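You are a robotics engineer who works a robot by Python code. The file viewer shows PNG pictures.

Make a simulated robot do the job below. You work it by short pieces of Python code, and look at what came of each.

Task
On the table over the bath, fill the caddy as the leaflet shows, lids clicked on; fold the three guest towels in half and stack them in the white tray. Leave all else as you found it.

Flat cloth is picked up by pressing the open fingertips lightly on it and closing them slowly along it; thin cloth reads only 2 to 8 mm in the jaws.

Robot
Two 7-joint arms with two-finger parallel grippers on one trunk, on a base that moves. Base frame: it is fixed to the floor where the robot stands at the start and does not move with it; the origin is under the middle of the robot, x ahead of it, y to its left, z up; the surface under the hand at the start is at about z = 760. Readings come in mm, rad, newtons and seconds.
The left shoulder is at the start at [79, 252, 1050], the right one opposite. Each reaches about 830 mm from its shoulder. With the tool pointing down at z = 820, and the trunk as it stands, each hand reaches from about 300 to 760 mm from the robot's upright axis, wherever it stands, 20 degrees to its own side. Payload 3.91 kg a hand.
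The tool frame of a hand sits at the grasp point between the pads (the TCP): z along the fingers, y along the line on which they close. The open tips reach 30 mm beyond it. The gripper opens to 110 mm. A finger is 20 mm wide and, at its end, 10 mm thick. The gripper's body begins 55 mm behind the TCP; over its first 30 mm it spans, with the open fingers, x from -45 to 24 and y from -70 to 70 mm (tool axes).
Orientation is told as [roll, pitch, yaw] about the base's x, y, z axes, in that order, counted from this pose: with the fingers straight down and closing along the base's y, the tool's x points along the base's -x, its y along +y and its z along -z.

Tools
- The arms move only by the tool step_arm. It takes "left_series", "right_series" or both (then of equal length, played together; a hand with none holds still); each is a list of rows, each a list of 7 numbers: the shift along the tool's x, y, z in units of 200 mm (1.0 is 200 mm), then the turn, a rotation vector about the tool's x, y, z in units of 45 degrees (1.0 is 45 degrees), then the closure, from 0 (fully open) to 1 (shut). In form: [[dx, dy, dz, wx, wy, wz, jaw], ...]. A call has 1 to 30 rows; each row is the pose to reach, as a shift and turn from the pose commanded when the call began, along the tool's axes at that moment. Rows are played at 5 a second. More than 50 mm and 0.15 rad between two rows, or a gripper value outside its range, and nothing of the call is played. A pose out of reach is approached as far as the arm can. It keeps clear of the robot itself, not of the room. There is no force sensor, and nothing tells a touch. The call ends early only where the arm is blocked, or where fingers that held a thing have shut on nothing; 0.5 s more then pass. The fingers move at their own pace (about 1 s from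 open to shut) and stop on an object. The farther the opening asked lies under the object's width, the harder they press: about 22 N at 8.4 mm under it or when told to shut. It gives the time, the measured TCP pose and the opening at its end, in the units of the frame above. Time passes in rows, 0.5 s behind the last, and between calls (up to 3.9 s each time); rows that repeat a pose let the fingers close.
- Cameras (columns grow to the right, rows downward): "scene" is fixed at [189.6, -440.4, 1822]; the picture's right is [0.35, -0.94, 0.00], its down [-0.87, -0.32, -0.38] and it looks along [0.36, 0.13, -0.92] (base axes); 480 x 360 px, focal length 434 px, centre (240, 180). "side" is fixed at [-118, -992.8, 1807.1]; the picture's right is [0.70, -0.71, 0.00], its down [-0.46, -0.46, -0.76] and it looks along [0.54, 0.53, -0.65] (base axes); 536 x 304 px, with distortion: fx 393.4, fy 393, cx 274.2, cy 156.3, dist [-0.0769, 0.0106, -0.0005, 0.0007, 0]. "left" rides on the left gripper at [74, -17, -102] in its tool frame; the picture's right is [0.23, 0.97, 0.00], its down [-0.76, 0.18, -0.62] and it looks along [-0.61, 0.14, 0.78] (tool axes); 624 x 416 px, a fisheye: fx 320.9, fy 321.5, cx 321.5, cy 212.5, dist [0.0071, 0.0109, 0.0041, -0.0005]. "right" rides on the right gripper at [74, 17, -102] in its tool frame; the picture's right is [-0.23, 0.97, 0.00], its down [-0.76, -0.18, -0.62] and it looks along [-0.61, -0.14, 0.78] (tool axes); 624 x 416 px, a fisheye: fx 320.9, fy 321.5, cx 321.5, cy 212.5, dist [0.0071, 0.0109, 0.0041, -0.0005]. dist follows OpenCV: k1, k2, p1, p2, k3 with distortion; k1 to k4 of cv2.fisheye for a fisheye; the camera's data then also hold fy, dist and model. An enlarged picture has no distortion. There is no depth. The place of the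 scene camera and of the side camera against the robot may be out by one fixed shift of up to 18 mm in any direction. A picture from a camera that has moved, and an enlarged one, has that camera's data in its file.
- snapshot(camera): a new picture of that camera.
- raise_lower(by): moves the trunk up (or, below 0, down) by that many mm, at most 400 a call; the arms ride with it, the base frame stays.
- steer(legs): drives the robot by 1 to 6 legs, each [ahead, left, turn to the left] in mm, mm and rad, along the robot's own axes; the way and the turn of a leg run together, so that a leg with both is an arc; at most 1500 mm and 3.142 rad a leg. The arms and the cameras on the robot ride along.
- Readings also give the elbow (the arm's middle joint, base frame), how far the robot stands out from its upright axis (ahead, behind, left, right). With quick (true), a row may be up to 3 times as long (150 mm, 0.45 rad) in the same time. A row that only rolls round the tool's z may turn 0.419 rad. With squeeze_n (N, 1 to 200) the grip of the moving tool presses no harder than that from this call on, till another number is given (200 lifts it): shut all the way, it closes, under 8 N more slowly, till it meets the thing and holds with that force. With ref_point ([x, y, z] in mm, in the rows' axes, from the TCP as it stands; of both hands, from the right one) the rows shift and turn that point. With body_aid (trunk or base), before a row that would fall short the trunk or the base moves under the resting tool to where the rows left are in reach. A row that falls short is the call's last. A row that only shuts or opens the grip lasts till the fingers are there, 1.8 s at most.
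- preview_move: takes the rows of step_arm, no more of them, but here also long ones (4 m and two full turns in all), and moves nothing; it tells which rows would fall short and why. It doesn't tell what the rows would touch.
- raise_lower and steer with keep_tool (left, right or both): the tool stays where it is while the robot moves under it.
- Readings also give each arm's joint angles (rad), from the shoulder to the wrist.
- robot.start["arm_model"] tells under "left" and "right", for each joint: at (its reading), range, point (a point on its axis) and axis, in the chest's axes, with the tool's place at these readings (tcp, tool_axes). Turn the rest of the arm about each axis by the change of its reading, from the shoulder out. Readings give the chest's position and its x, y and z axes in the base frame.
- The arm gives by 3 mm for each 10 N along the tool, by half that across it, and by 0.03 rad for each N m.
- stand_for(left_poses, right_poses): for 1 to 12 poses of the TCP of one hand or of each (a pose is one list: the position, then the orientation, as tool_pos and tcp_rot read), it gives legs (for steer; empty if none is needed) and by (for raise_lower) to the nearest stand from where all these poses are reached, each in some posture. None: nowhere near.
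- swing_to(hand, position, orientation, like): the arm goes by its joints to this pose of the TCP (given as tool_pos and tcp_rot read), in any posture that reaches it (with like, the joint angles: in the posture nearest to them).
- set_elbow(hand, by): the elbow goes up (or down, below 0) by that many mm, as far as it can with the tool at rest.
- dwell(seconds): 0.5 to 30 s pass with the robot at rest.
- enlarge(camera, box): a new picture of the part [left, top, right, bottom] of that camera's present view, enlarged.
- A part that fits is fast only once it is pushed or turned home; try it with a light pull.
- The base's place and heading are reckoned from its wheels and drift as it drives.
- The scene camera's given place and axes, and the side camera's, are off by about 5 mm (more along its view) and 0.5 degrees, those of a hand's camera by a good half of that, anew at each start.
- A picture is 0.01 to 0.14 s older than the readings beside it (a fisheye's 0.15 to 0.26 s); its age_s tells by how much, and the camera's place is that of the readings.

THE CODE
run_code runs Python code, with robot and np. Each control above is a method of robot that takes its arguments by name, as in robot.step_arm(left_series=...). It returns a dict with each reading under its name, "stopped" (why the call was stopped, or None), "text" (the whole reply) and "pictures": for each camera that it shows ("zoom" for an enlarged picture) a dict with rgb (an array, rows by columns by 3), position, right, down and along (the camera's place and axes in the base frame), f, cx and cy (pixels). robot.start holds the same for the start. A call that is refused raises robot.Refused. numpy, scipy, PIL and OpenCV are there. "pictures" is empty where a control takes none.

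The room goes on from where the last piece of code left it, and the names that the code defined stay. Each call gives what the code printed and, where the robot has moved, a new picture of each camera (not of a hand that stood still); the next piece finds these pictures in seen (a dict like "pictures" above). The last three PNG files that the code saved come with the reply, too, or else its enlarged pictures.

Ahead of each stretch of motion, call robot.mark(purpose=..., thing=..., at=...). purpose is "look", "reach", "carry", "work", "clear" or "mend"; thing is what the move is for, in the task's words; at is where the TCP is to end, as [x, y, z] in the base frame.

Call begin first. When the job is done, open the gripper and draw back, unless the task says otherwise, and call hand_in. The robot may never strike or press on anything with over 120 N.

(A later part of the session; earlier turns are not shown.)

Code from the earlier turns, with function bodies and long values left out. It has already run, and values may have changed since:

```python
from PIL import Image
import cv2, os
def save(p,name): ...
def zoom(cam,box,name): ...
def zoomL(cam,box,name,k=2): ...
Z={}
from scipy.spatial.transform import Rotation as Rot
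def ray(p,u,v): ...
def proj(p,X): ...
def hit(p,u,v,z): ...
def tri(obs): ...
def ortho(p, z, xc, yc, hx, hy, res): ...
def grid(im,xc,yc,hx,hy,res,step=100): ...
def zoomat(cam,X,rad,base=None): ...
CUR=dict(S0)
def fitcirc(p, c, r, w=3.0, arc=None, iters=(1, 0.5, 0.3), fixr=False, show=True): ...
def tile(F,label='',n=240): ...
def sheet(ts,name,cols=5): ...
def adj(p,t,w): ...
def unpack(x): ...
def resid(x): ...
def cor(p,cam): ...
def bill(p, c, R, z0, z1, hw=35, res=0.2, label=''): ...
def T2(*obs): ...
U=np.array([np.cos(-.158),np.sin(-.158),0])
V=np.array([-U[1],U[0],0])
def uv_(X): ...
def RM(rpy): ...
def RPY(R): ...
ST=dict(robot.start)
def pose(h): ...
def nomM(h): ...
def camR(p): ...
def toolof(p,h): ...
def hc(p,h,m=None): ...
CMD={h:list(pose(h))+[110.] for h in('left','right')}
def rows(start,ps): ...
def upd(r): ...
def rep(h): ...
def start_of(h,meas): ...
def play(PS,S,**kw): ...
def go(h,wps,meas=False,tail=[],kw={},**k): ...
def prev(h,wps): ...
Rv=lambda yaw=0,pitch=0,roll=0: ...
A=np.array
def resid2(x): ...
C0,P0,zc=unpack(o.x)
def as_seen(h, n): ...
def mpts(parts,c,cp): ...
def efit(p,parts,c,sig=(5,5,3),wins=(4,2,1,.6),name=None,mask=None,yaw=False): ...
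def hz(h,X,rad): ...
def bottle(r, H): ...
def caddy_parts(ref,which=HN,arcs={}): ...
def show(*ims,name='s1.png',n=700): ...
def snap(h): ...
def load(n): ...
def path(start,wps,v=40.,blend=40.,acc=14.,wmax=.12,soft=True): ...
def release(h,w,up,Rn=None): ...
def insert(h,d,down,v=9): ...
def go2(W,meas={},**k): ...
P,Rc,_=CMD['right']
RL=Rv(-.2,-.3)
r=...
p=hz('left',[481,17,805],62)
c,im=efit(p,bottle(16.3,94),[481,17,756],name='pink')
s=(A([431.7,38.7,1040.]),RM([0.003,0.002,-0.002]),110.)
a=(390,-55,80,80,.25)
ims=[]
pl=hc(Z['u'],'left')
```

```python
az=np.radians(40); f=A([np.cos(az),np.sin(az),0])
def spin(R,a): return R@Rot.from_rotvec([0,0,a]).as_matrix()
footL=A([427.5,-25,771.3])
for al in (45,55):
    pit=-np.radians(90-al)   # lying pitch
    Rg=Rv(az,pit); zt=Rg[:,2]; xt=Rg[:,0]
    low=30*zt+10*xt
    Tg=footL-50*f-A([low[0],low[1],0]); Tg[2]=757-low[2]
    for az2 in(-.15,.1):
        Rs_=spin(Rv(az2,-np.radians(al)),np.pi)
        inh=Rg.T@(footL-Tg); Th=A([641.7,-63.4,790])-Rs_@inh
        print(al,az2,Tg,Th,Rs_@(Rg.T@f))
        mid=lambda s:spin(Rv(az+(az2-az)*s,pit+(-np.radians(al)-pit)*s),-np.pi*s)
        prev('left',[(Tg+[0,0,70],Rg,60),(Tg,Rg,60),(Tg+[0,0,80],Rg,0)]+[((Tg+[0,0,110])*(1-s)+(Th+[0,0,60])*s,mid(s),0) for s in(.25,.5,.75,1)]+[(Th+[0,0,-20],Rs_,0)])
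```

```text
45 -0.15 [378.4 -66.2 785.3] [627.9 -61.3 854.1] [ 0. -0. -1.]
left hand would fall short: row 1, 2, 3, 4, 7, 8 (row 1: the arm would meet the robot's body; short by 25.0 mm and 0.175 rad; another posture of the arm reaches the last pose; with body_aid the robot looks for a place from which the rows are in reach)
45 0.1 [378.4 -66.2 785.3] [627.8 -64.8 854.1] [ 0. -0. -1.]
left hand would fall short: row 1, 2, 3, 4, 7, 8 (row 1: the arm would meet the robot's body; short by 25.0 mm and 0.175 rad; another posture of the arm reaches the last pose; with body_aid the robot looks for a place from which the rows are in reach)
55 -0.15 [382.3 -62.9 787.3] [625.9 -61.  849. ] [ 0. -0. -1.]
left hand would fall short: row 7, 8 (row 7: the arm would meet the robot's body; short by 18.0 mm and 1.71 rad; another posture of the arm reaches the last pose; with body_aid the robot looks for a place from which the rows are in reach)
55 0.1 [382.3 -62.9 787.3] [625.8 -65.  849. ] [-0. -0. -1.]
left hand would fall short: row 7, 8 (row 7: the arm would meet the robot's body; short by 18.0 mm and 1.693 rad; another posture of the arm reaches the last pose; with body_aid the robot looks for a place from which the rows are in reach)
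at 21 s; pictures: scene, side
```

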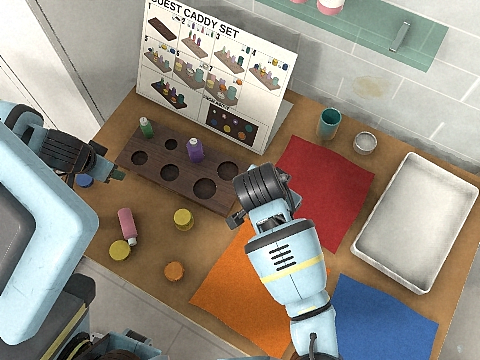

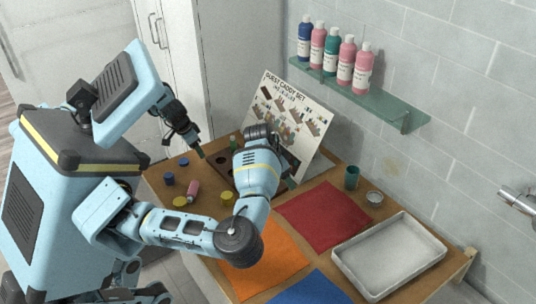

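```python
def rows(start,ps):
    p0,R0=start[:2]; out=[]; last=np.zeros(3)
    for p,R,w in ps:
        rv=Rot.from_matrix(R0.T@R).as_rotvec(); n=np.linalg.norm(rv)
        if n>1e-6:
            alt=rv/n*(n-2*np.pi)
            if np.linalg.norm(alt-last)<np.linalg.norm(rv-last): rv=alt
        last=rv
        out.append([*map(float,R0.T@(p-p0)/200),*map(float,rv/(np.pi/4)),float(np.clip(1-w/110,0,1))])
    return out
def plan_pink(al,az2,sg,foot=footL,hole=A([641.7,-63.4,790]),zt_=757):
    pit=-np.radians(90-al); Rg=Rv(az,pit); low=30*Rg[:,2]+10*Rg[:,0]
    Tg=foot-50*f-A([low[0],low[1],0]); Tg[2]=zt_-low[2]
    Rs_=spin(Rv(az2,-np.radians(al)),np.pi); inh=Rg.T@(foot-Tg); Th=hole-Rs_@inh
    mid=lambda s:spin(Rv(az+(az2-az)*s,pit+(-np.radians(al)-pit)*s),sg*np.pi*s)
    return [(Tg+[0,0,70],Rg,60),(Tg,Rg,60),(Tg+[0,0,80],Rg,0)]+[((Tg+[0,0,110])*(1-s)+(Th+[0,0,60])*s,mid(s),0) for s in np.linspace(.125,1,8)]+[(Th+[0,0,-25],Rs_,0)]
for al in(55,50):
  for az2 in(-.3,0):
    for sg in(-1,1):
        print('left',al,az2,sg,end=' '); prev('left',plan_pink(al,az2,sg))
for al in(45,55):
    for sg in(-1,1):
        W=plan_pink(al,.15,sg); W=[(A([480,-300,950.]),Rv(0,-.5),60)]+W
        Lw=[(A([400,220,1000.]),Rv(0,0),80)]*len(W)
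        print('right',al,sg,robot.preview_move(right_series=rows(CMD['right'],W),left_series=rows(CMD['left'],Lw))['text'])
```

```text
left 55 -0.3 -1 every row is in reach
left 55 -0.3 1 left hand would fall short: row 9, 10, 11, 12 (row 9: the arm would meet the robot's body; short by 26.0 mm and 0.419 rad; another posture of the arm reaches the last pose; with body_aid the robot looks for a place from which the rows are in reach)
left 55 0 -1 every row is in reach
left 55 0 1 left hand would fall short: row 9, 10, 11, 12 (row 9: the arm would meet the robot's body; short by 27.0 mm and 0.401 rad; another posture of the arm reaches the last pose; with body_aid the robot looks for a place from which the rows are in reach)
left 50 -0.3 -1 left hand would fall short: row 1, 3, 4 (row 1: the arm would meet the robot's body; short by 19.0 mm and 0.14 rad; another posture of the arm reaches the last pose; with body_aid the robot looks for a place from which the rows are in reach)
left 50 -0.3 1 left hand would fall short: row 1, 3, 4, 9, 10, 11, 12 (row 1: the arm would meet the robot's body; short by 19.0 mm and 0.14 rad; another posture of the arm reaches the last pose; with body_aid the robot looks for a place from which the rows are in reach)
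left 50 0 -1 left hand would fall short: row 1, 3, 4 (row 1: the arm would meet the robot's body; short by 19.0 mm and 0.14 rad; another posture of the arm reaches the last pose; with body_aid the robot looks for a place from which the rows are in reach)
left 50 0 1 left hand would fall short: row 1, 3, 4, 9, 10, 11, 12 (row 1: the arm would meet the robot's body; short by 19.0 mm and 0.14 rad; another posture of the arm reaches the last pose; with body_aid the robot looks for a place from which the rows are in reach)
right 45 -1 right hand would fall short: row 2, 3, 4, 5, 6 (row 2: joint 4 at its end (1 is at the shoulder); short by 159.0 mm and 0.454 rad; another posture of the arm reaches the last pose; with body_aid the robot looks for a place from which the rows are in reach)
right 45 1 right hand would fall short: row 2, 3, 4, 5, 6, 12, 13 (row 2: joint 4 at its end (1 is at the shoulder); short by 159.0 mm and 0.454 rad; another posture of the arm reaches the last pose; with body_aid the robot looks for a place from which the rows are in reach)
right 55 -1 right hand would fall short: row 2, 4 (row 2: joint 4 at its end (1 is at the shoulder); short by 103.0 mm and 0.262 rad; another posture of the arm reaches the last pose; with body_aid the robot looks for a place from which the rows are in reach)
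right 55 1 right hand would fall short: row 2, 4, 12, 13 (row 2: joint 4 at its end (1 is at the shoulder); short by 103.0 mm and 0.262 rad; another posture of the arm reaches the last pose; with body_aid the robot looks for a place from which the rows are in reach)
at 21 s; pictures: scene, side
```

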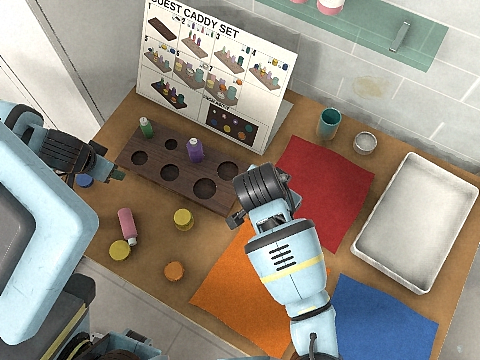

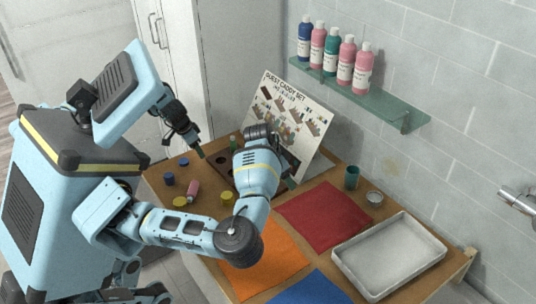

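```python
p=hz('left',[570,-20,778],90)
hb,im=efit(p,caddy_parts('F1',['F1','F2','F3'],{'F2':(-180,175)}),A([575,0,776]),sig=(8,8,8),wins=(5,3,1.5,.8,.5),name='F1',yaw=True)
W=plan_pink(56,-.15,-1); Tg,Rg=W[1][0],W[1][1]
robot.mark(purpose='mend',thing='fallen pink bottle',at=[float(v) for v in Tg])
r=go('left',[(Tg+[10,10,85],Rg,62),(Tg+[0,0,42],Rg,62,20)],v=35,blend=25)
T,R=snap('left'); p=hz('left',[392,-55,772],75)
a=(392,-55,70,70,.2)
show(im,p['rgb'],grid(np.clip(ortho(p,771.3,*a)*1.5,0,255).astype(np.uint8),*a,step=20))
```

```text
F1 fit [576.41, -0.72, 774.13] inliers 98 / 216 yaw -0.0175
left [382.6 -62.6 829.4] [0.002, -0.593, 0.695] w 62.6 elbow [ 396.1  150.1 1074.1] q [2.24, -0.22, -1.83, 1.79, -1.78, 1.82, -0.44]
at 24 s; pictures: scene, left, side
```

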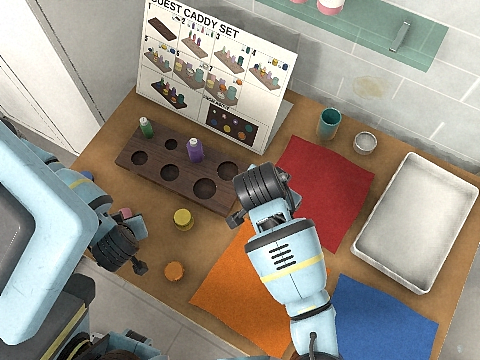

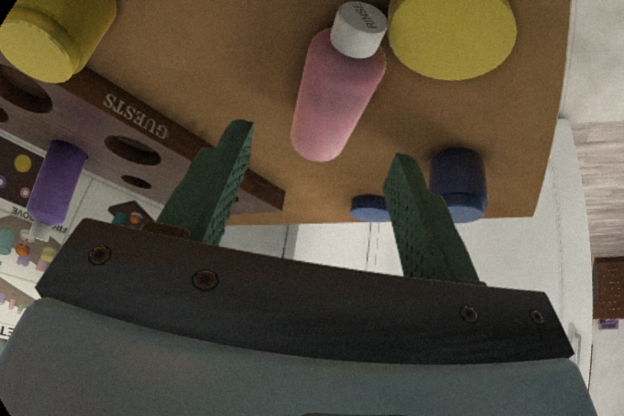

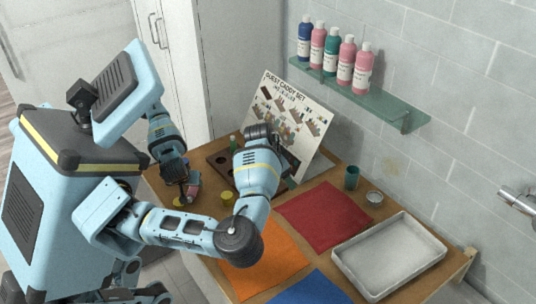

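View /workdir/runs/start0/s1.png

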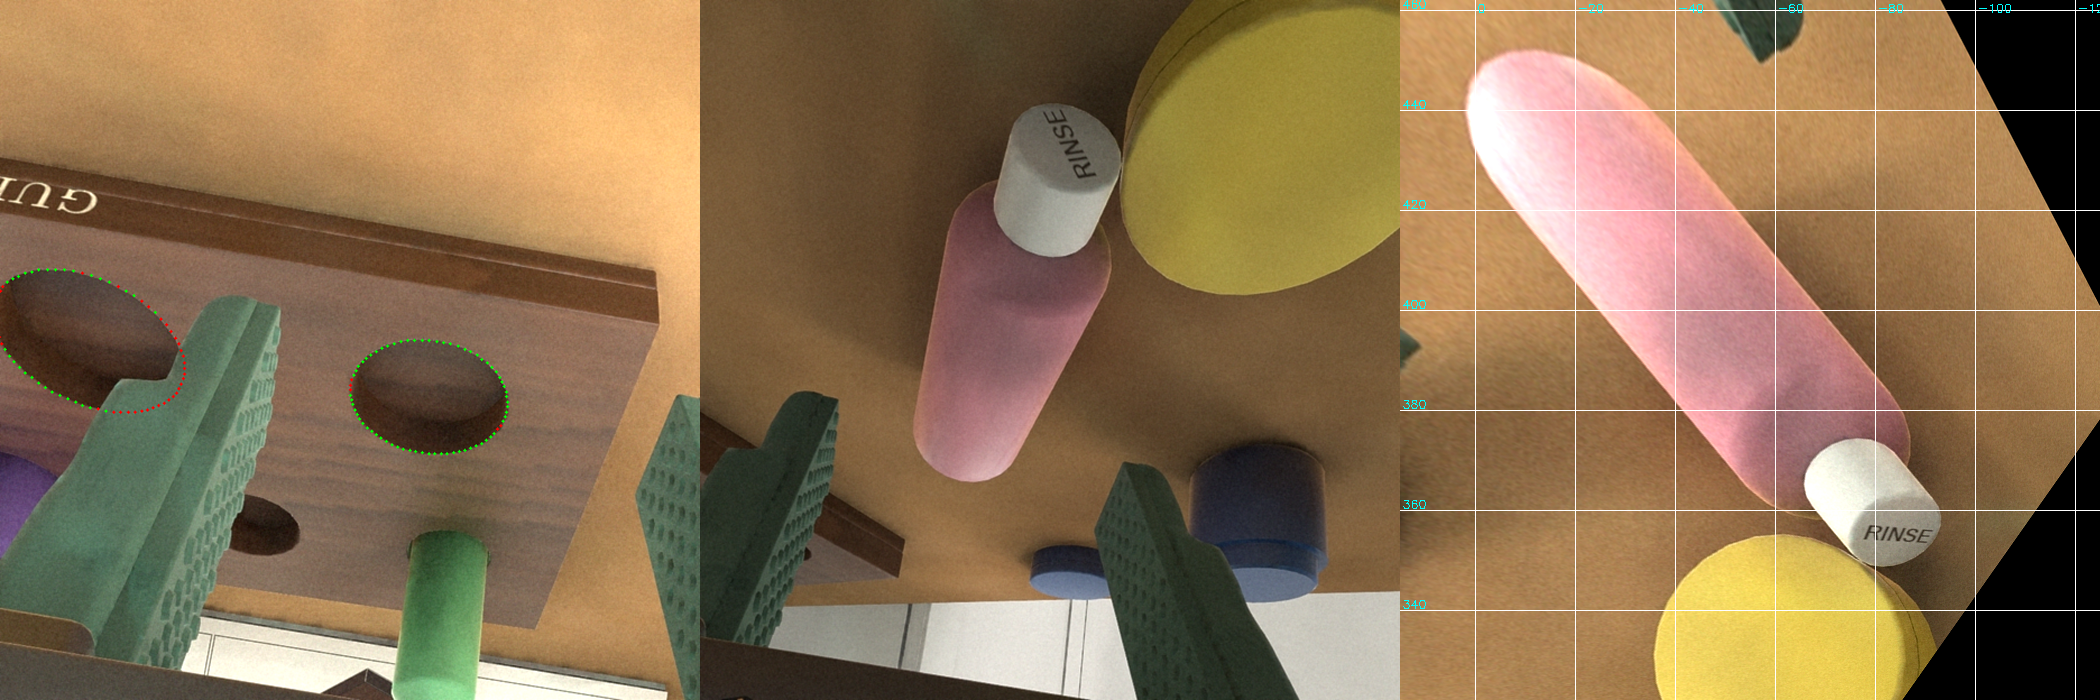

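```python
print(T,RPY(R))
p=hz('left',[350,-65,772],60)
cl,im=efit(p,[('circ',0,25.15,(-180,175))],[332,-61,774],sig=(8,8,8),wins=(4,2,1,.5),name='ylid')
# lying bottle: fit in a frame whose z is the bottle's axis
def reframe(p,M):
    q=dict(p)
    for k in('position','right','down','along'): q[k]=M.T@p[k]
    return q
M=np.c_[[0,0,1],np.cross(-f,[0,0,1]),-f]; print(np.linalg.det(M))
p=hz('left',[385,-58,772],62)
parts=[('circ',95,9.4,(-180,175)),('circ',81,9.4,(-70,70)),('sil',(6,72),16.3,(-1,1)),('circ',2.5,16.3,(-60,60))]
cb,im2=efit(reframe(p,M),parts,M.T@A([427.5,-24,773]),sig=(5,5,5),wins=(4,2,1,.5),name='pink'); print(M@cb)
pj=hz('left',[368,60,780],45)
cj,im3=efit(pj,[('sil',(4,30),21.3,(-1,1)),('circ',1.5,21.3,(-70,70)),('circ',34,21.3,(-70,70))],[368,60,757],sig=(8,8,8),wins=(5,3,2,1,.5),name='bjar')
show(im,im2,im3,name='s2.png',n=600)
```

```text
[383.2 -62.6 829.4] [ 0.  -0.6  0.7]
ylid fit [330.55, -59.93, 770.22] inliers 58 / 72 yaw 0.0
0.9999999999999998
pink fit [771.62, -293.49, -312.77] inliers 123 / 214 yaw 0.0
[428.2 -23.8 771.6]
bjar fit [369.38, 62.37, 755.51] inliers 63 / 92 yaw 0.0
at 24 s; pictures: s2.png
```

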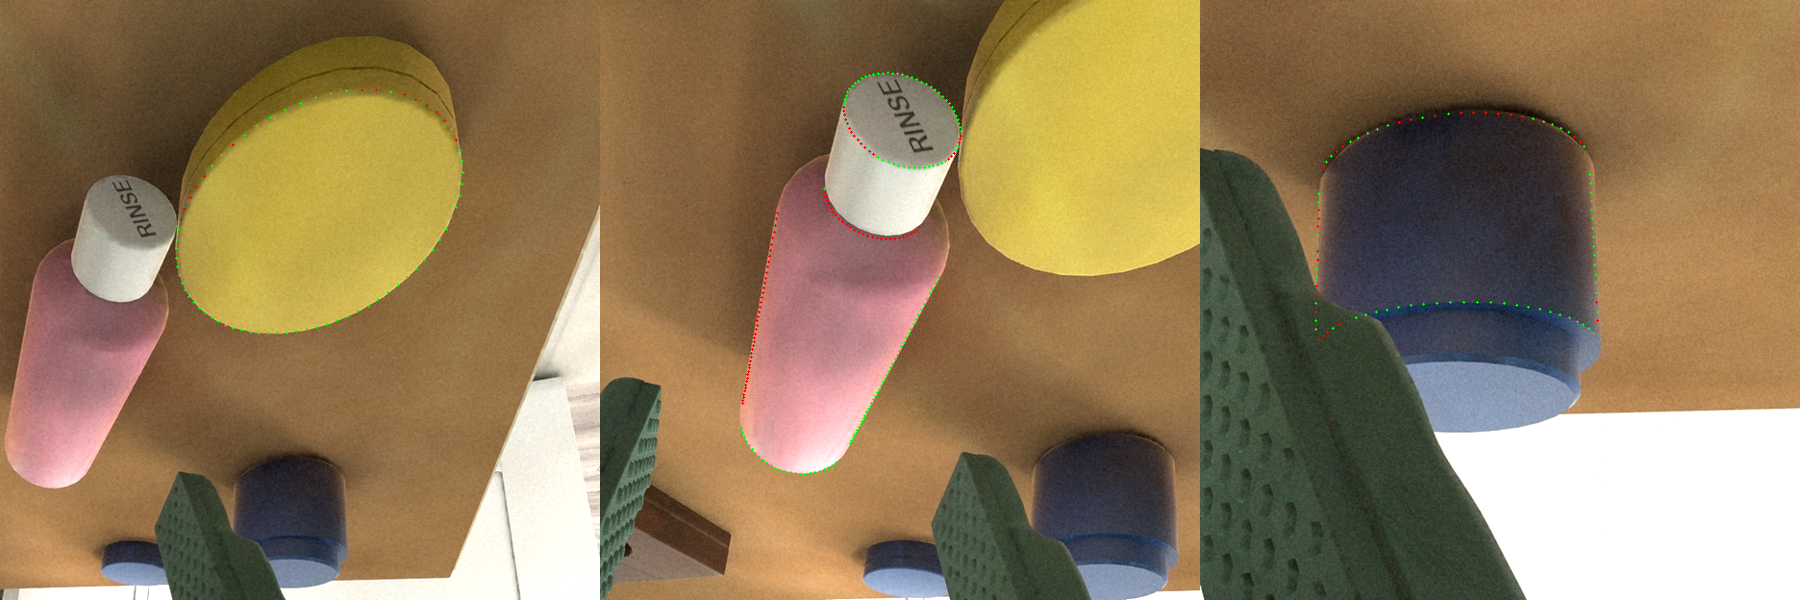

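```python
foot=A([428.2,-23.8,771.8])
W=plan_pink(56,-.15,-1,foot=foot,hole=A([642.5,-64,786]),zt_=758.3); Tg,Rg=W[1][0],W[1][1]
r=go('left',[(Tg,Rg,56)],v=18,tail=[0,0],soft=False)
T,R=snap('left'); p=hz('left',[385,-58,772],62)
cb,im2=efit(reframe(p,M),[('circ',95,9.4,(-180,175)),('circ',81,9.4,(-70,70)),('sil',(6,72),16.3,(-1,1))],M.T@foot,sig=(3,3,3),wins=(2,1,.5),name='pink'); print(M@cb)
INH=R.T@(M@cb-T); AX=R.T@(-f); print(INH,AX.round(3).tolist())
show(im2,name='s3.png')
```

```text
left [383.7 -61.6 788.6] [0.004, -0.593, 0.693] w 31.8 elbow [ 394.9  145.  1052.1] q [2.18, -0.24, -1.91, 1.76, -1.85, 1.77, -0.43]
pink fit [772.15, -293.88, -312.74] inliers 138 / 189 yaw 0.0
[428.5 -24.1 772.1]
[-38.6   0.3  46.1] [0.829, -0.001, -0.559]
at 26 s; pictures: scene, left, side, s3.png
```

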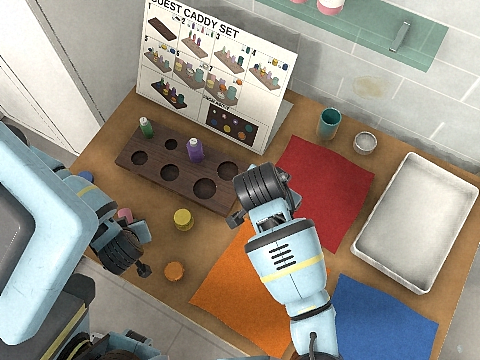

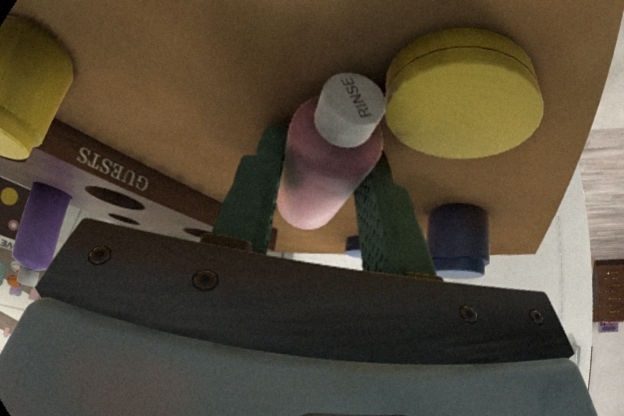

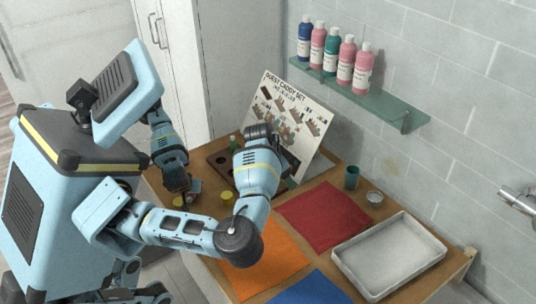

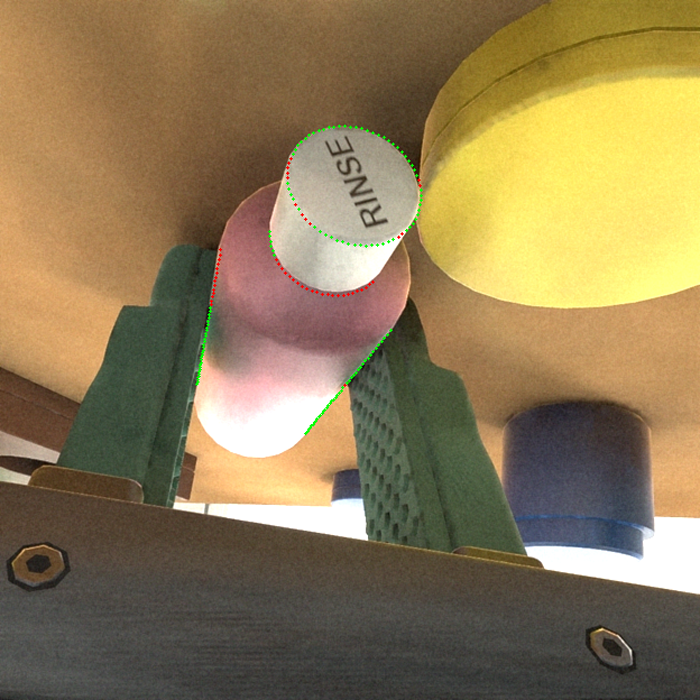

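```python
al=56; az2=-.15; pit=-np.radians(90-al)
Rs_=spin(Rv(az2,-np.radians(al)),np.pi); print(Rs_@AX)
B2=A([642.8,-64.5,776.]); Th=B2+[0,0,13]-Rs_@INH
mid=lambda s:spin(Rv(az+(az2-az)*s,pit+(-np.radians(al)-pit)*s),-np.pi*s)
Pa=Tg+[10,0,85]; Pb=Th+[-55,8,50]
W=[(Tg+[0,0,45],Rg,0,25)]+[(Pa*(1-s)+Pb*s,mid(s),0) for s in np.linspace(.125,1,8)]+[(Th+[0,0,30],Rs_,0,30),(Th,Rs_,0,15)]
prev('left',W)
robot.mark(purpose='carry',thing='pink bottle into the caddy',at=[float(v) for v in Th-[0,0,27]])
r=go('left',W,v=36,blend=20,wmax=.14)
T,R=snap('left')
p=hz('left',[610,-64,778],100)
hb,im=efit(p,caddy_parts('B2',['B2','F1','F2'],{'B2':(-80,80)}),B2,sig=(8,8,8),wins=(6,3,1.5,.8,.5),name='B2',yaw=True)
p2=hz('left',T+R@INH+[0,0,50],62)
c,im2=efit(p2,[('circ',95,9.4,(-180,175)),('circ',81,9.4,(-70,70)),('sil',(6,72),16.3,(-1,1)),('circ',2.5,16.3,(-70,70))],T+R@INH,sig=(3,3,1),wins=(2,1,.5),name='pink'); print(R.T@(c-T))
show(im,im2,name='s1.png')
```

```text
[0. 0. 1.]
every row is in reach
left [626.9 -61.9 846.4] [-0.007, 0.981, 2.985] w 31.8 elbow [ 410.1  258.8 1008. ] q [2.04, 0.11, -1.73, 1.56, -2.69, 1.27, 1.57]
B2 fit [649.32, -66.37, 772.35] inliers 55 / 177 yaw -0.0045
pink fit [643.55, -63.99, 787.9] inliers 168 / 218 yaw 0.0
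[-38.9   0.1  45.9]
at 32 s; pictures: scene, left, side, s1.png
```

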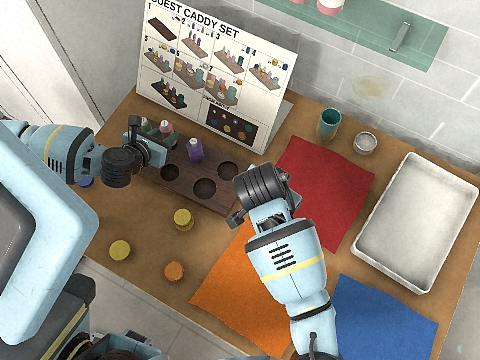

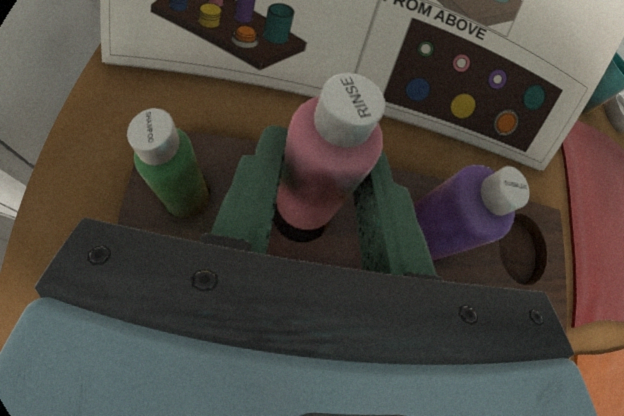

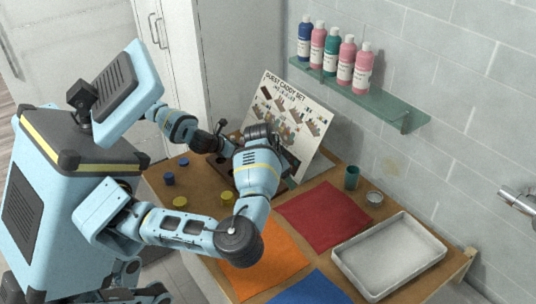

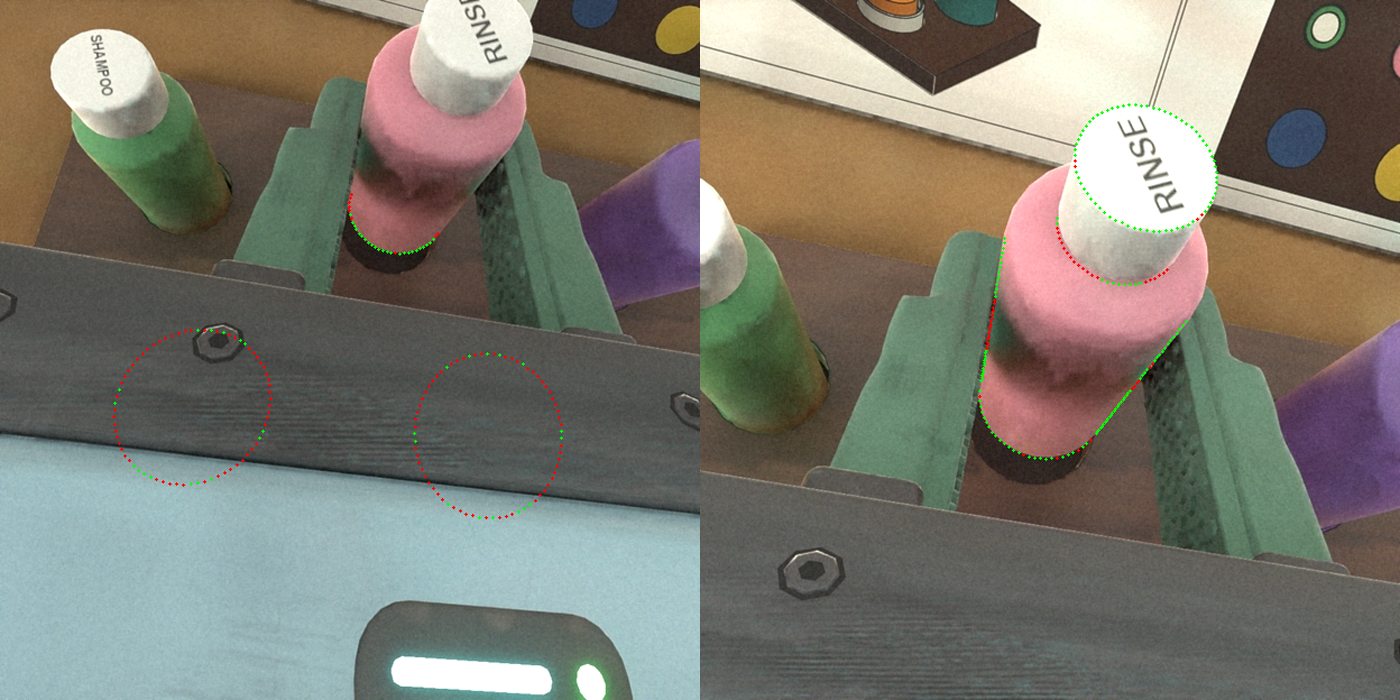

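```python
off=lambda a,b:np.r_[P0[a][:2]-P0[b][:2],0]
pg=hz('left',B2+off('B1','B2')+[0,0,60],30); cg,i1=efit(pg,[('circ',73.5,9.4,(-180,175))],B2+off('B1','B2'),sig=(8,8,8),wins=(4,2,1,.5),name='green')
pp=hz('left',B2+off('B3','B2')+[0,0,75],30); cp,i2=efit(pp,[('circ',84.5,9.4,(-180,175))],B2+off('B3','B2'),sig=(8,8,8),wins=(4,2,1,.5),name='purple')
p4=hz('left',B2+off('B4','B2'),45); c4,i3=efit(p4,[('circ',0,28.5,(-180,175))],B2+off('B4','B2'),sig=(8,8,8),wins=(5,3,2,1,.5),name='B4')
print(cg-off('B1','B2'),cp-off('B3','B2'),c4-off('B4','B2'))
p=hz('left',B2,30)
hb,i4=efit(p,[('circ',0,17.5,(-70,70))],A([641,-64,776.]),sig=(4,4,.1),wins=(1.8,1,.5),name='B2')
show(i1,i2,i3,i4,n=480,name='s2.png')
```

```text
green fit [649.49, 4.92, 777.15] inliers 65 / 72 yaw 0.0
purple fit [631.61, -143.67, 773.41] inliers 65 / 72 yaw 0.0
B4 fit [619.76, -239.42, 768.23] inliers 57 / 72 yaw 0.0
[641.4 -64.4 777.1] [641.  -64.5 773.4] [640.3 -66.1 768.2]
B2 fit [641.36, -62.91, 776.0] inliers 23 / 29 yaw 0.0
at 32 s; pictures: s2.png
```

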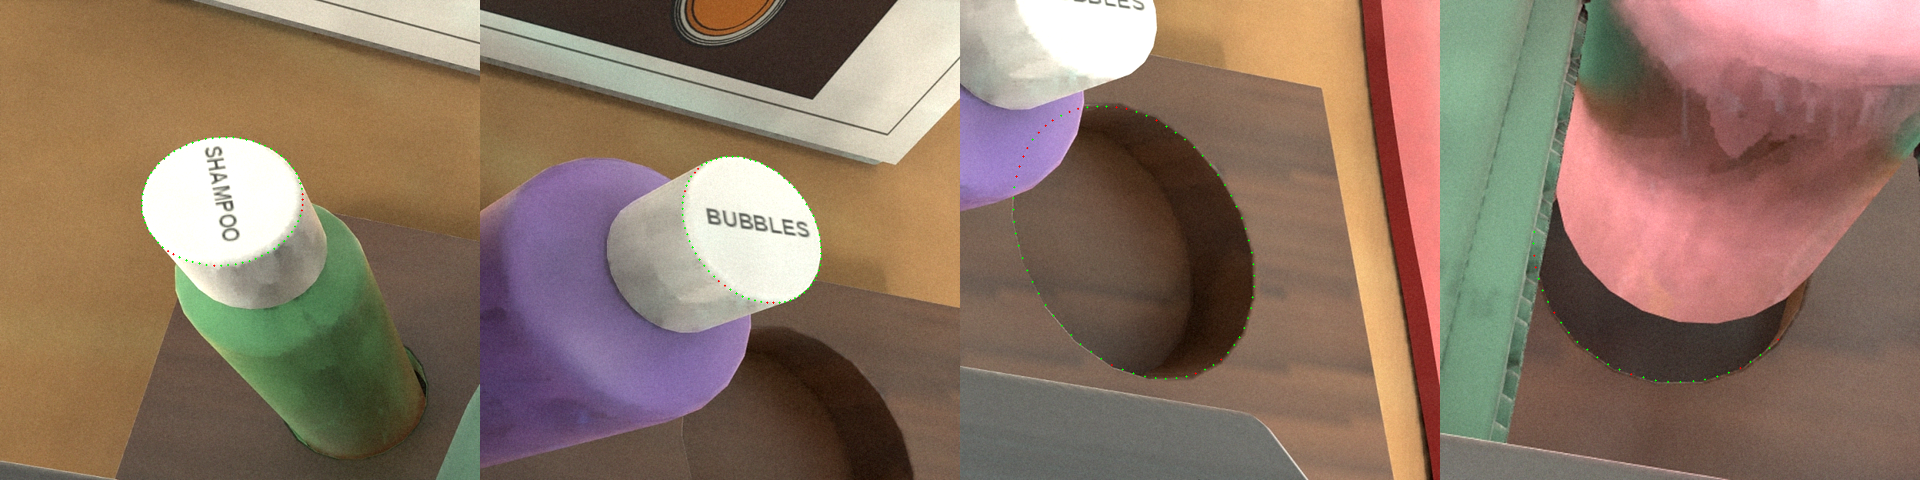

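```python
insert('left',[-2.1,1.0],26)
T,R=snap('left'); 
p2=hz('left',T+R@INH+[0,0,50],62)
c,im2=efit(p2,[('circ',95,9.4,(-180,175)),('sil',(20,72),16.3,(-1,1))],T+R@INH,sig=(3,3,3),wins=(2,1,.5),name='pink'); print(R.T@(c-T))
pg=hz('left',B2+off('B1','B2')+[0,0,60],30); cg,i1=efit(pg,[('circ',73.5,9.4,(-180,175))],cg,sig=(8,8,8),wins=(4,2,1,.5),name='green')
pp=hz('left',B2+off('B3','B2')+[0,0,75],30); cp,i2=efit(pp,[('circ',84.5,9.4,(-180,175))],cp,sig=(8,8,8),wins=(4,2,1,.5),name='purple')
show(im2,name='s1.png')
```

```text
left [624.9 -60.8 821.3] [-0.007, 0.983, 2.983] w 31.8 elbow [408.9 257.  997. ] q [2.0, 0.1, -1.77, 1.54, -2.73, 1.24, 1.61]
short of aim [ 0.6 -0.   0.6]
pink fit [641.09, -62.58, 763.5] inliers 119 / 140 yaw 0.0
[-38.8   0.   45.1]
green fit [648.94, 4.5, 775.87] inliers 64 / 72 yaw 0.0
purple fit [631.22, -143.67, 772.09] inliers 65 / 72 yaw 0.0
at 33 s; pictures: scene, left, side, s1.png
```

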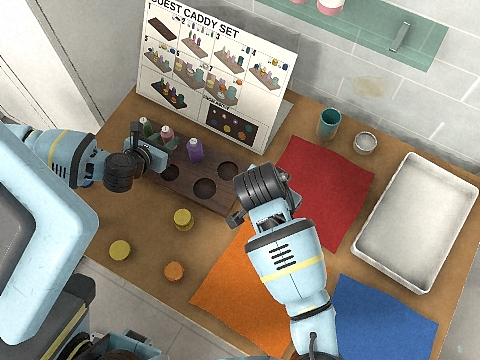

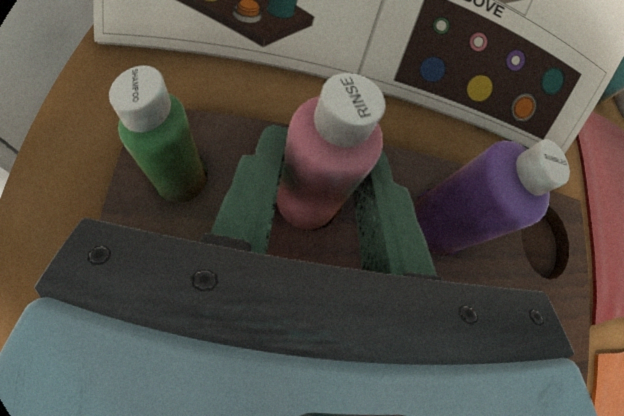

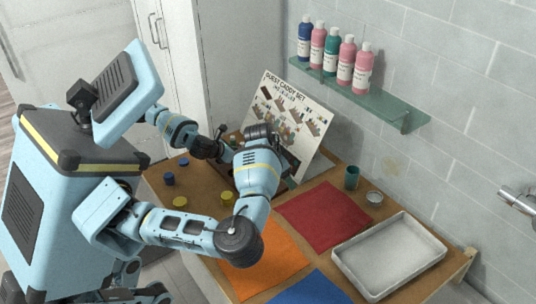

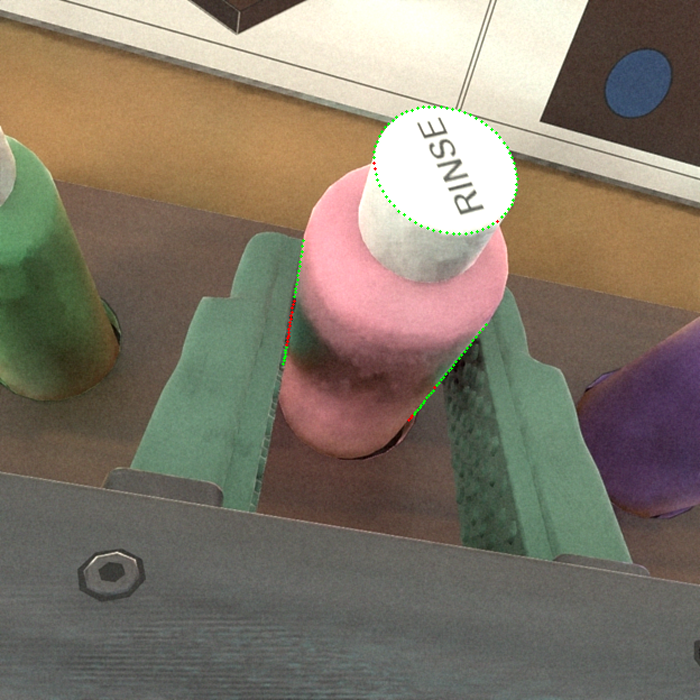

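```python
P,Rc,w=CMD['left']
r=go('left',[(P-[0,0,6.5],Rc,0)],v=6,soft=False); print(np.array(ST['left_tool_pos'])-CMD['left'][0])
poses=[[835,-453,822,0,-.45,0],[830,-563,803,0,-.45,0],[622,-242,835,0,-.45,.4],[554,-203,812,0,-.45,.5],[456,-185,812,0,0,.5],[564,-99,820,0,0,.6],[331,-65,790,0,0,.6],[330,-213,795,0,0,.5]]
print(robot.stand_for(right_poses=poses)['text'])
print(robot.stand_for(right_poses=poses,left_poses=[[368,55,812,0,0,0],[575,-5,820,0,0,0],[473,110,790,0,0,0]])['text'])
print(robot.stand_for(right_poses=poses+[[368,55,812,0,0,.8],[575,-5,820,0,0,.8],[473,110,790,0,0,.8]])['text'])
```

```text
left [624.  -61.5 818.5] [-0.009, 0.984, 2.983] w 31.8 elbow [407.8 256.  994. ] q [2.0, 0.1, -1.77, 1.54, -2.74, 1.24, 1.61]
[-0.3 -0.7  4.3]
legs: [[-75.0, -375.0, 0.0], [0.0, 0.0, 1.047]]
by: 0.0
legs: None
by: None
legs: [[-75.0, -375.0, 0.0], [0.0, 0.0, 1.047]]
by: -200.0
at 34 s; pictures: scene, side
```

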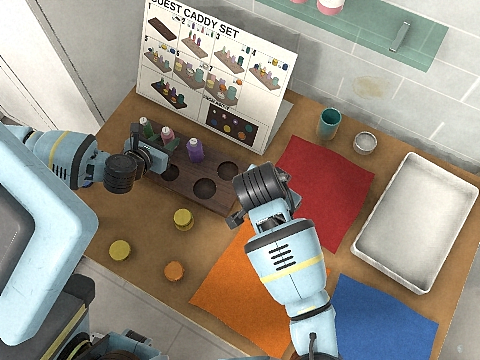

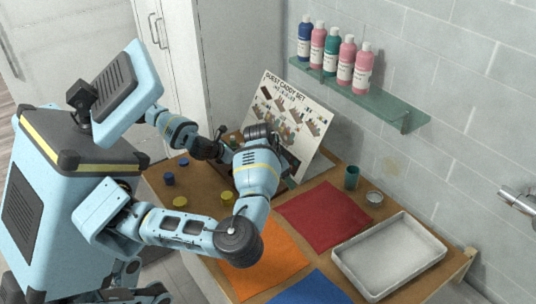

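```python
TZ=757.5
def orthoT(p,z,uc,vc,hu,hv,res,step=50):
    q=reframe(p,np.c_[U,V,[0,0,1]]); return grid(ortho(q,z,uc,vc,hu,hv,res),uc,vc,hu,hv,res,step)
p=cor(load('152_scene') if os.path.exists('pics/152_scene.json') else CUR['scene'],'scene')
Image.fromarray(orthoT(p,TZ+3,620,-500,380,340,.75)).save('s1.png')
pr=cor(Z['r'],'scene'); ps=cor(robot.enlarge(camera='side',box=[320,200,460,304])['pictures']['zoom'],'side')
Image.fromarray(ps['rgb']).resize((1072,612)).save('s2.png'); Z['tray']=ps
for pit in(-.6,-.75):
    poses=[[835,-453,822,0,pit,0],[830,-563,803,0,pit,0],[622,-242,835,0,pit,.4],[554,-203,812,0,pit,.5],[456,-185,812,0,0,.5],[564,-99,820,0,0,.6],[331,-65,790,0,0,.6],[330,-213,795,0,0,.5]]
    print(pit,robot.stand_for(right_poses=poses)['text'].replace('\n',' '))
    print(robot.stand_for(right_poses=poses,left_poses=[[368,55,812,0,0,0],[575,-5,820,0,0,0],[473,110,790,0,0,0]])['text'].replace('\n',' '))
    print(robot.stand_for(right_poses=poses+[[368,55,812,0,0,.8],[575,-5,820,0,0,.8],[473,110,790,0,0,.8]])['text'].replace('\n',' '))
```

```text
-0.6 legs: [[0.0, -225.0, 0.0], [0.0, 0.0, 0.524]] by: 100.0
legs: None by: None
legs: [[-75.0, -375.0, 0.0], [0.0, 0.0, 1.047]] by: -200.0
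-0.75 legs: [[0.0, -225.0, 0.0], [0.0, 0.0, 0.524]] by: 100.0
legs: None by: None
legs: [[-75.0, -375.0, 0.0], [0.0, 0.0, 1.047]] by: -200.0
at 34 s; pictures: scene, side, s1.png, s2.png
```

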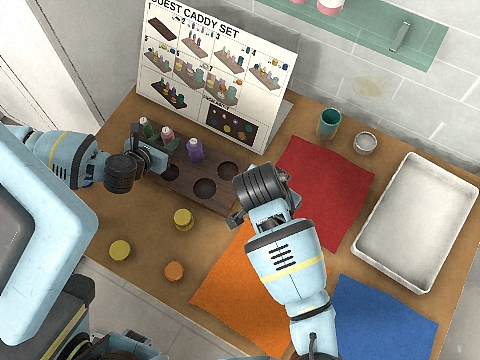

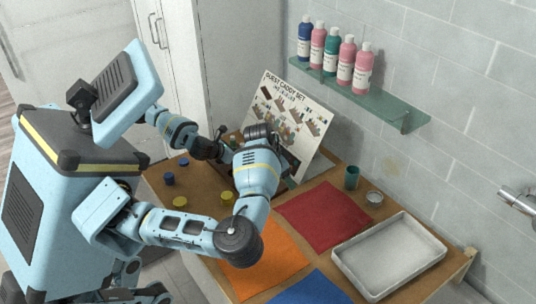

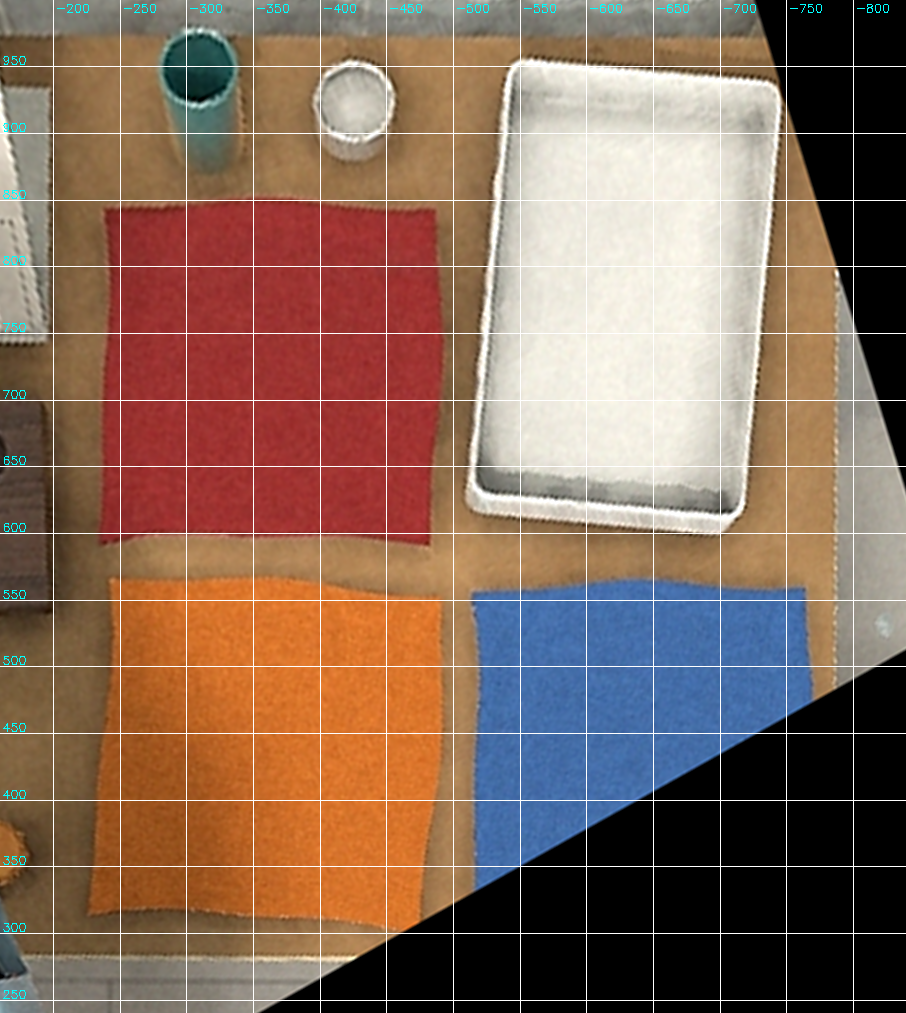

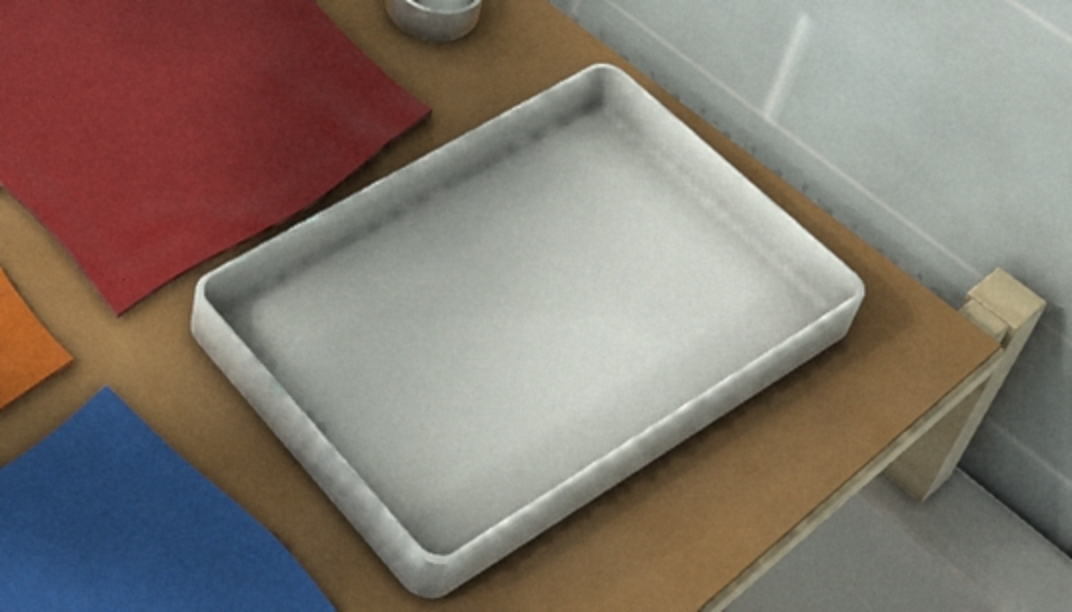

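```python
q=lambda **k:print(robot.stand_for(**k)['text'].replace('\n',' '))
pit=-.6
poses=[[835,-453,822,0,pit,0],[830,-563,803,0,pit,-.1],[622,-242,835,0,pit,.4],[554,-203,812,0,pit,.5],[456,-185,812,0,0,.5],[564,-99,820,0,0,.6],[331,-65,790,0,0,.6],[330,-213,795,0,0,.5]]
for t in(-.15,-.3,-.45):
    q(right_poses=poses+[[368,55,812,0,t,1.1],[575,-5,820,0,t,.9],[473,110,790,0,t,1.1]])
    q(right_poses=poses,left_poses=[[368,55,812,0,t,0],[575,-5,820,0,t,0],[473,110,790,0,t,0]])
q(right_poses=poses[:4])
q(right_poses=poses[:4]+[[575,-5,820,0,0,.9]])
q(right_poses=poses[:4]+[[473,110,790,0,0,.9]])
q(right_poses=poses[:4],left_poses=[[473,110,790,0,0,0]])
q(right_poses=poses[:4],left_poses=[[575,-5,820,0,0,0]])
```

```text
legs: [[-75.0, -375.0, 0.0], [0.0, 0.0, 1.047]] by: -200.0
legs: None by: None
legs: [[-75.0, -225.0, 0.0], [0.0, 0.0, 0.524]] by: -200.0
legs: None by: None
legs: [[-75.0, -225.0, 0.0], [0.0, 0.0, 0.524]] by: -200.0
legs: [[0.0, -225.0, 0.0], [0.0, 0.0, 0.524]] by: 100.0
legs: [[0.0, -300.0, 0.0], [0.0, 0.0, 0.524]] by: -100.0
legs: [[0.0, -225.0, 0.0], [0.0, 0.0, 0.524]] by: -100.0
legs: [[0.0, -225.0, 0.0], [0.0, 0.0, 0.524]] by: -100.0
legs: [[0.0, -225.0, 0.0], [0.0, 0.0, 0.524]] by: -100.0
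legs: [[0.0, -225.0, 0.0], [0.0, 0.0, 0.262]] by: -100.0
at 34 s; pictures: scene, side
```

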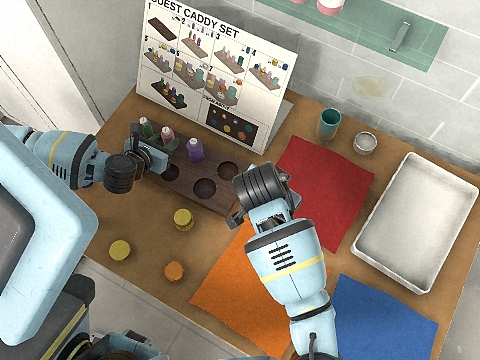

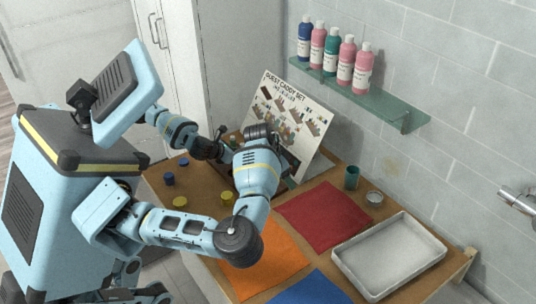

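```python
robot.mark(purpose='clear',thing='pink bottle',at=[390,250,980])
P,Rc,_=CMD['left']; P=P+[0,0,4]
play({'left':[(P,Rc,52)]},{'left':tuple(CMD['left'])})
Pa=P-Rc[:,2]*75+[0,0,25]; Pb=A([390,250,980.])
mid2=lambda s:spin(Rv(az2*(1-s),-np.radians(al)*(1-s)),-np.pi*(1-s))
W=[(Pa,Rc,52)]+[(Pa*(1-s)+Pb*s+[0,0,40*np.sin(np.pi*s)],mid2(s),52+28*s) for s in np.linspace(1/6,1,6)]
prev('left',W)
r=go('left',W,v=40,blend=25,wmax=.14,soft=False)
```

```text
left [624.7 -60.2 818.2] [0.0, 0.976, 2.99] w 51.8 elbow [408.  258.2 995.1] q [2.0, 0.11, -1.77, 1.54, -2.73, 1.24, 1.61]
every row is in reach
left [389.7 250.1 979.6] [0.003, -0.002, 0.002] w 80.5 elbow [ 254.9  524.  1128.9] q [2.58, 1.04, -1.65, 2.24, -1.22, 1.67, -1.93]
at 41 s; pictures: scene, left, side
```

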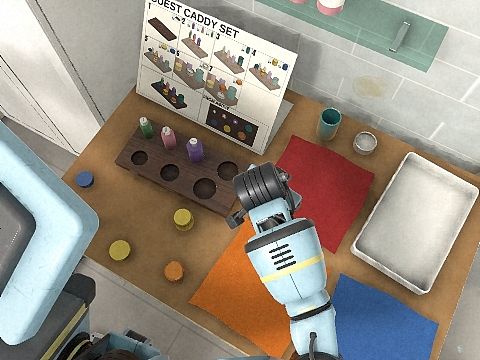

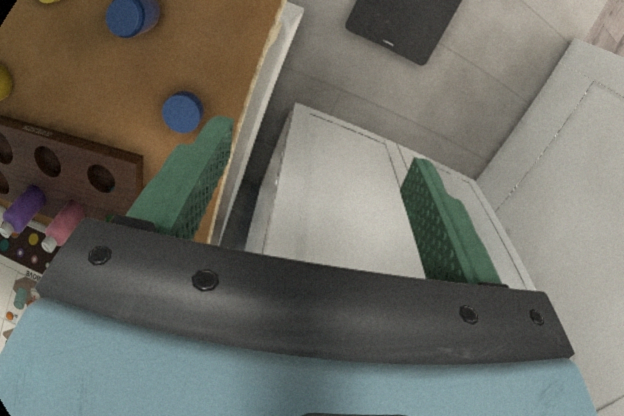

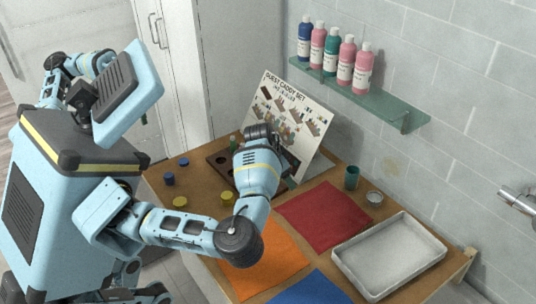

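```python
snap('left'); pl=hc(CUR['left'],'left')
for z in(500,550,600): print(z,uv_(hit(pl,303,8,z)),uv_(hit(pl,288,3,z)))
robot.mark(purpose='reach',thing='green tumbler',at=[835,-453,822])
r=robot.steer(legs=[[-66,-216,.524]]); upd(r); print(r['text'])
for h in CMD: CMD[h]=[*pose(h),CMD[h][2]]
```

```text
500 [318.6 264.4 500. ] [319.3 237.7 500. ]
550 [315.6 265.9 550. ] [316.2 241.6 550. ]
600 [312.6 267.4 600. ] [313.1 245.4 600. ]
t: 43.5
left_tool_pos: [211.2, 189.5, 979.5]
left_tcp_rot: [0.003, -0.003, 0.519]
left_gripper_width: 80.5
left_joint angles: [2.581, 1.042, -1.646, 2.243, -1.216, 1.672, -1.929]
left_elbow: [-41.1, 362.2, 1129.0]
right_tool_pos: [644.0, -312.5, 1000.4]
right_tcp_rot: [0.002, -0.405, 0.215]
right_gripper_width: 79.2
right_joint angles: [2.576, 1.232, -1.693, 1.948, 1.466, -1.564, 0.997]
right_elbow: [448.0, -602.9, 1103.9]
trunk travel left (down, up): [-312.0, 203.0]
robot x, y, heading: [-5.2, -222.6, 0.514]
stands out: [550.0, 310.0, 590.0, 620.0]
chest position: [48.8, -189.6, 1060.5]
chest axes: [[0.7301, 0.4126, -0.5446], [-0.4923, 0.8704, -0.0005], [0.4739, 0.2685, 0.8387]]
at 44 s; pictures: scene, right, left, side
```

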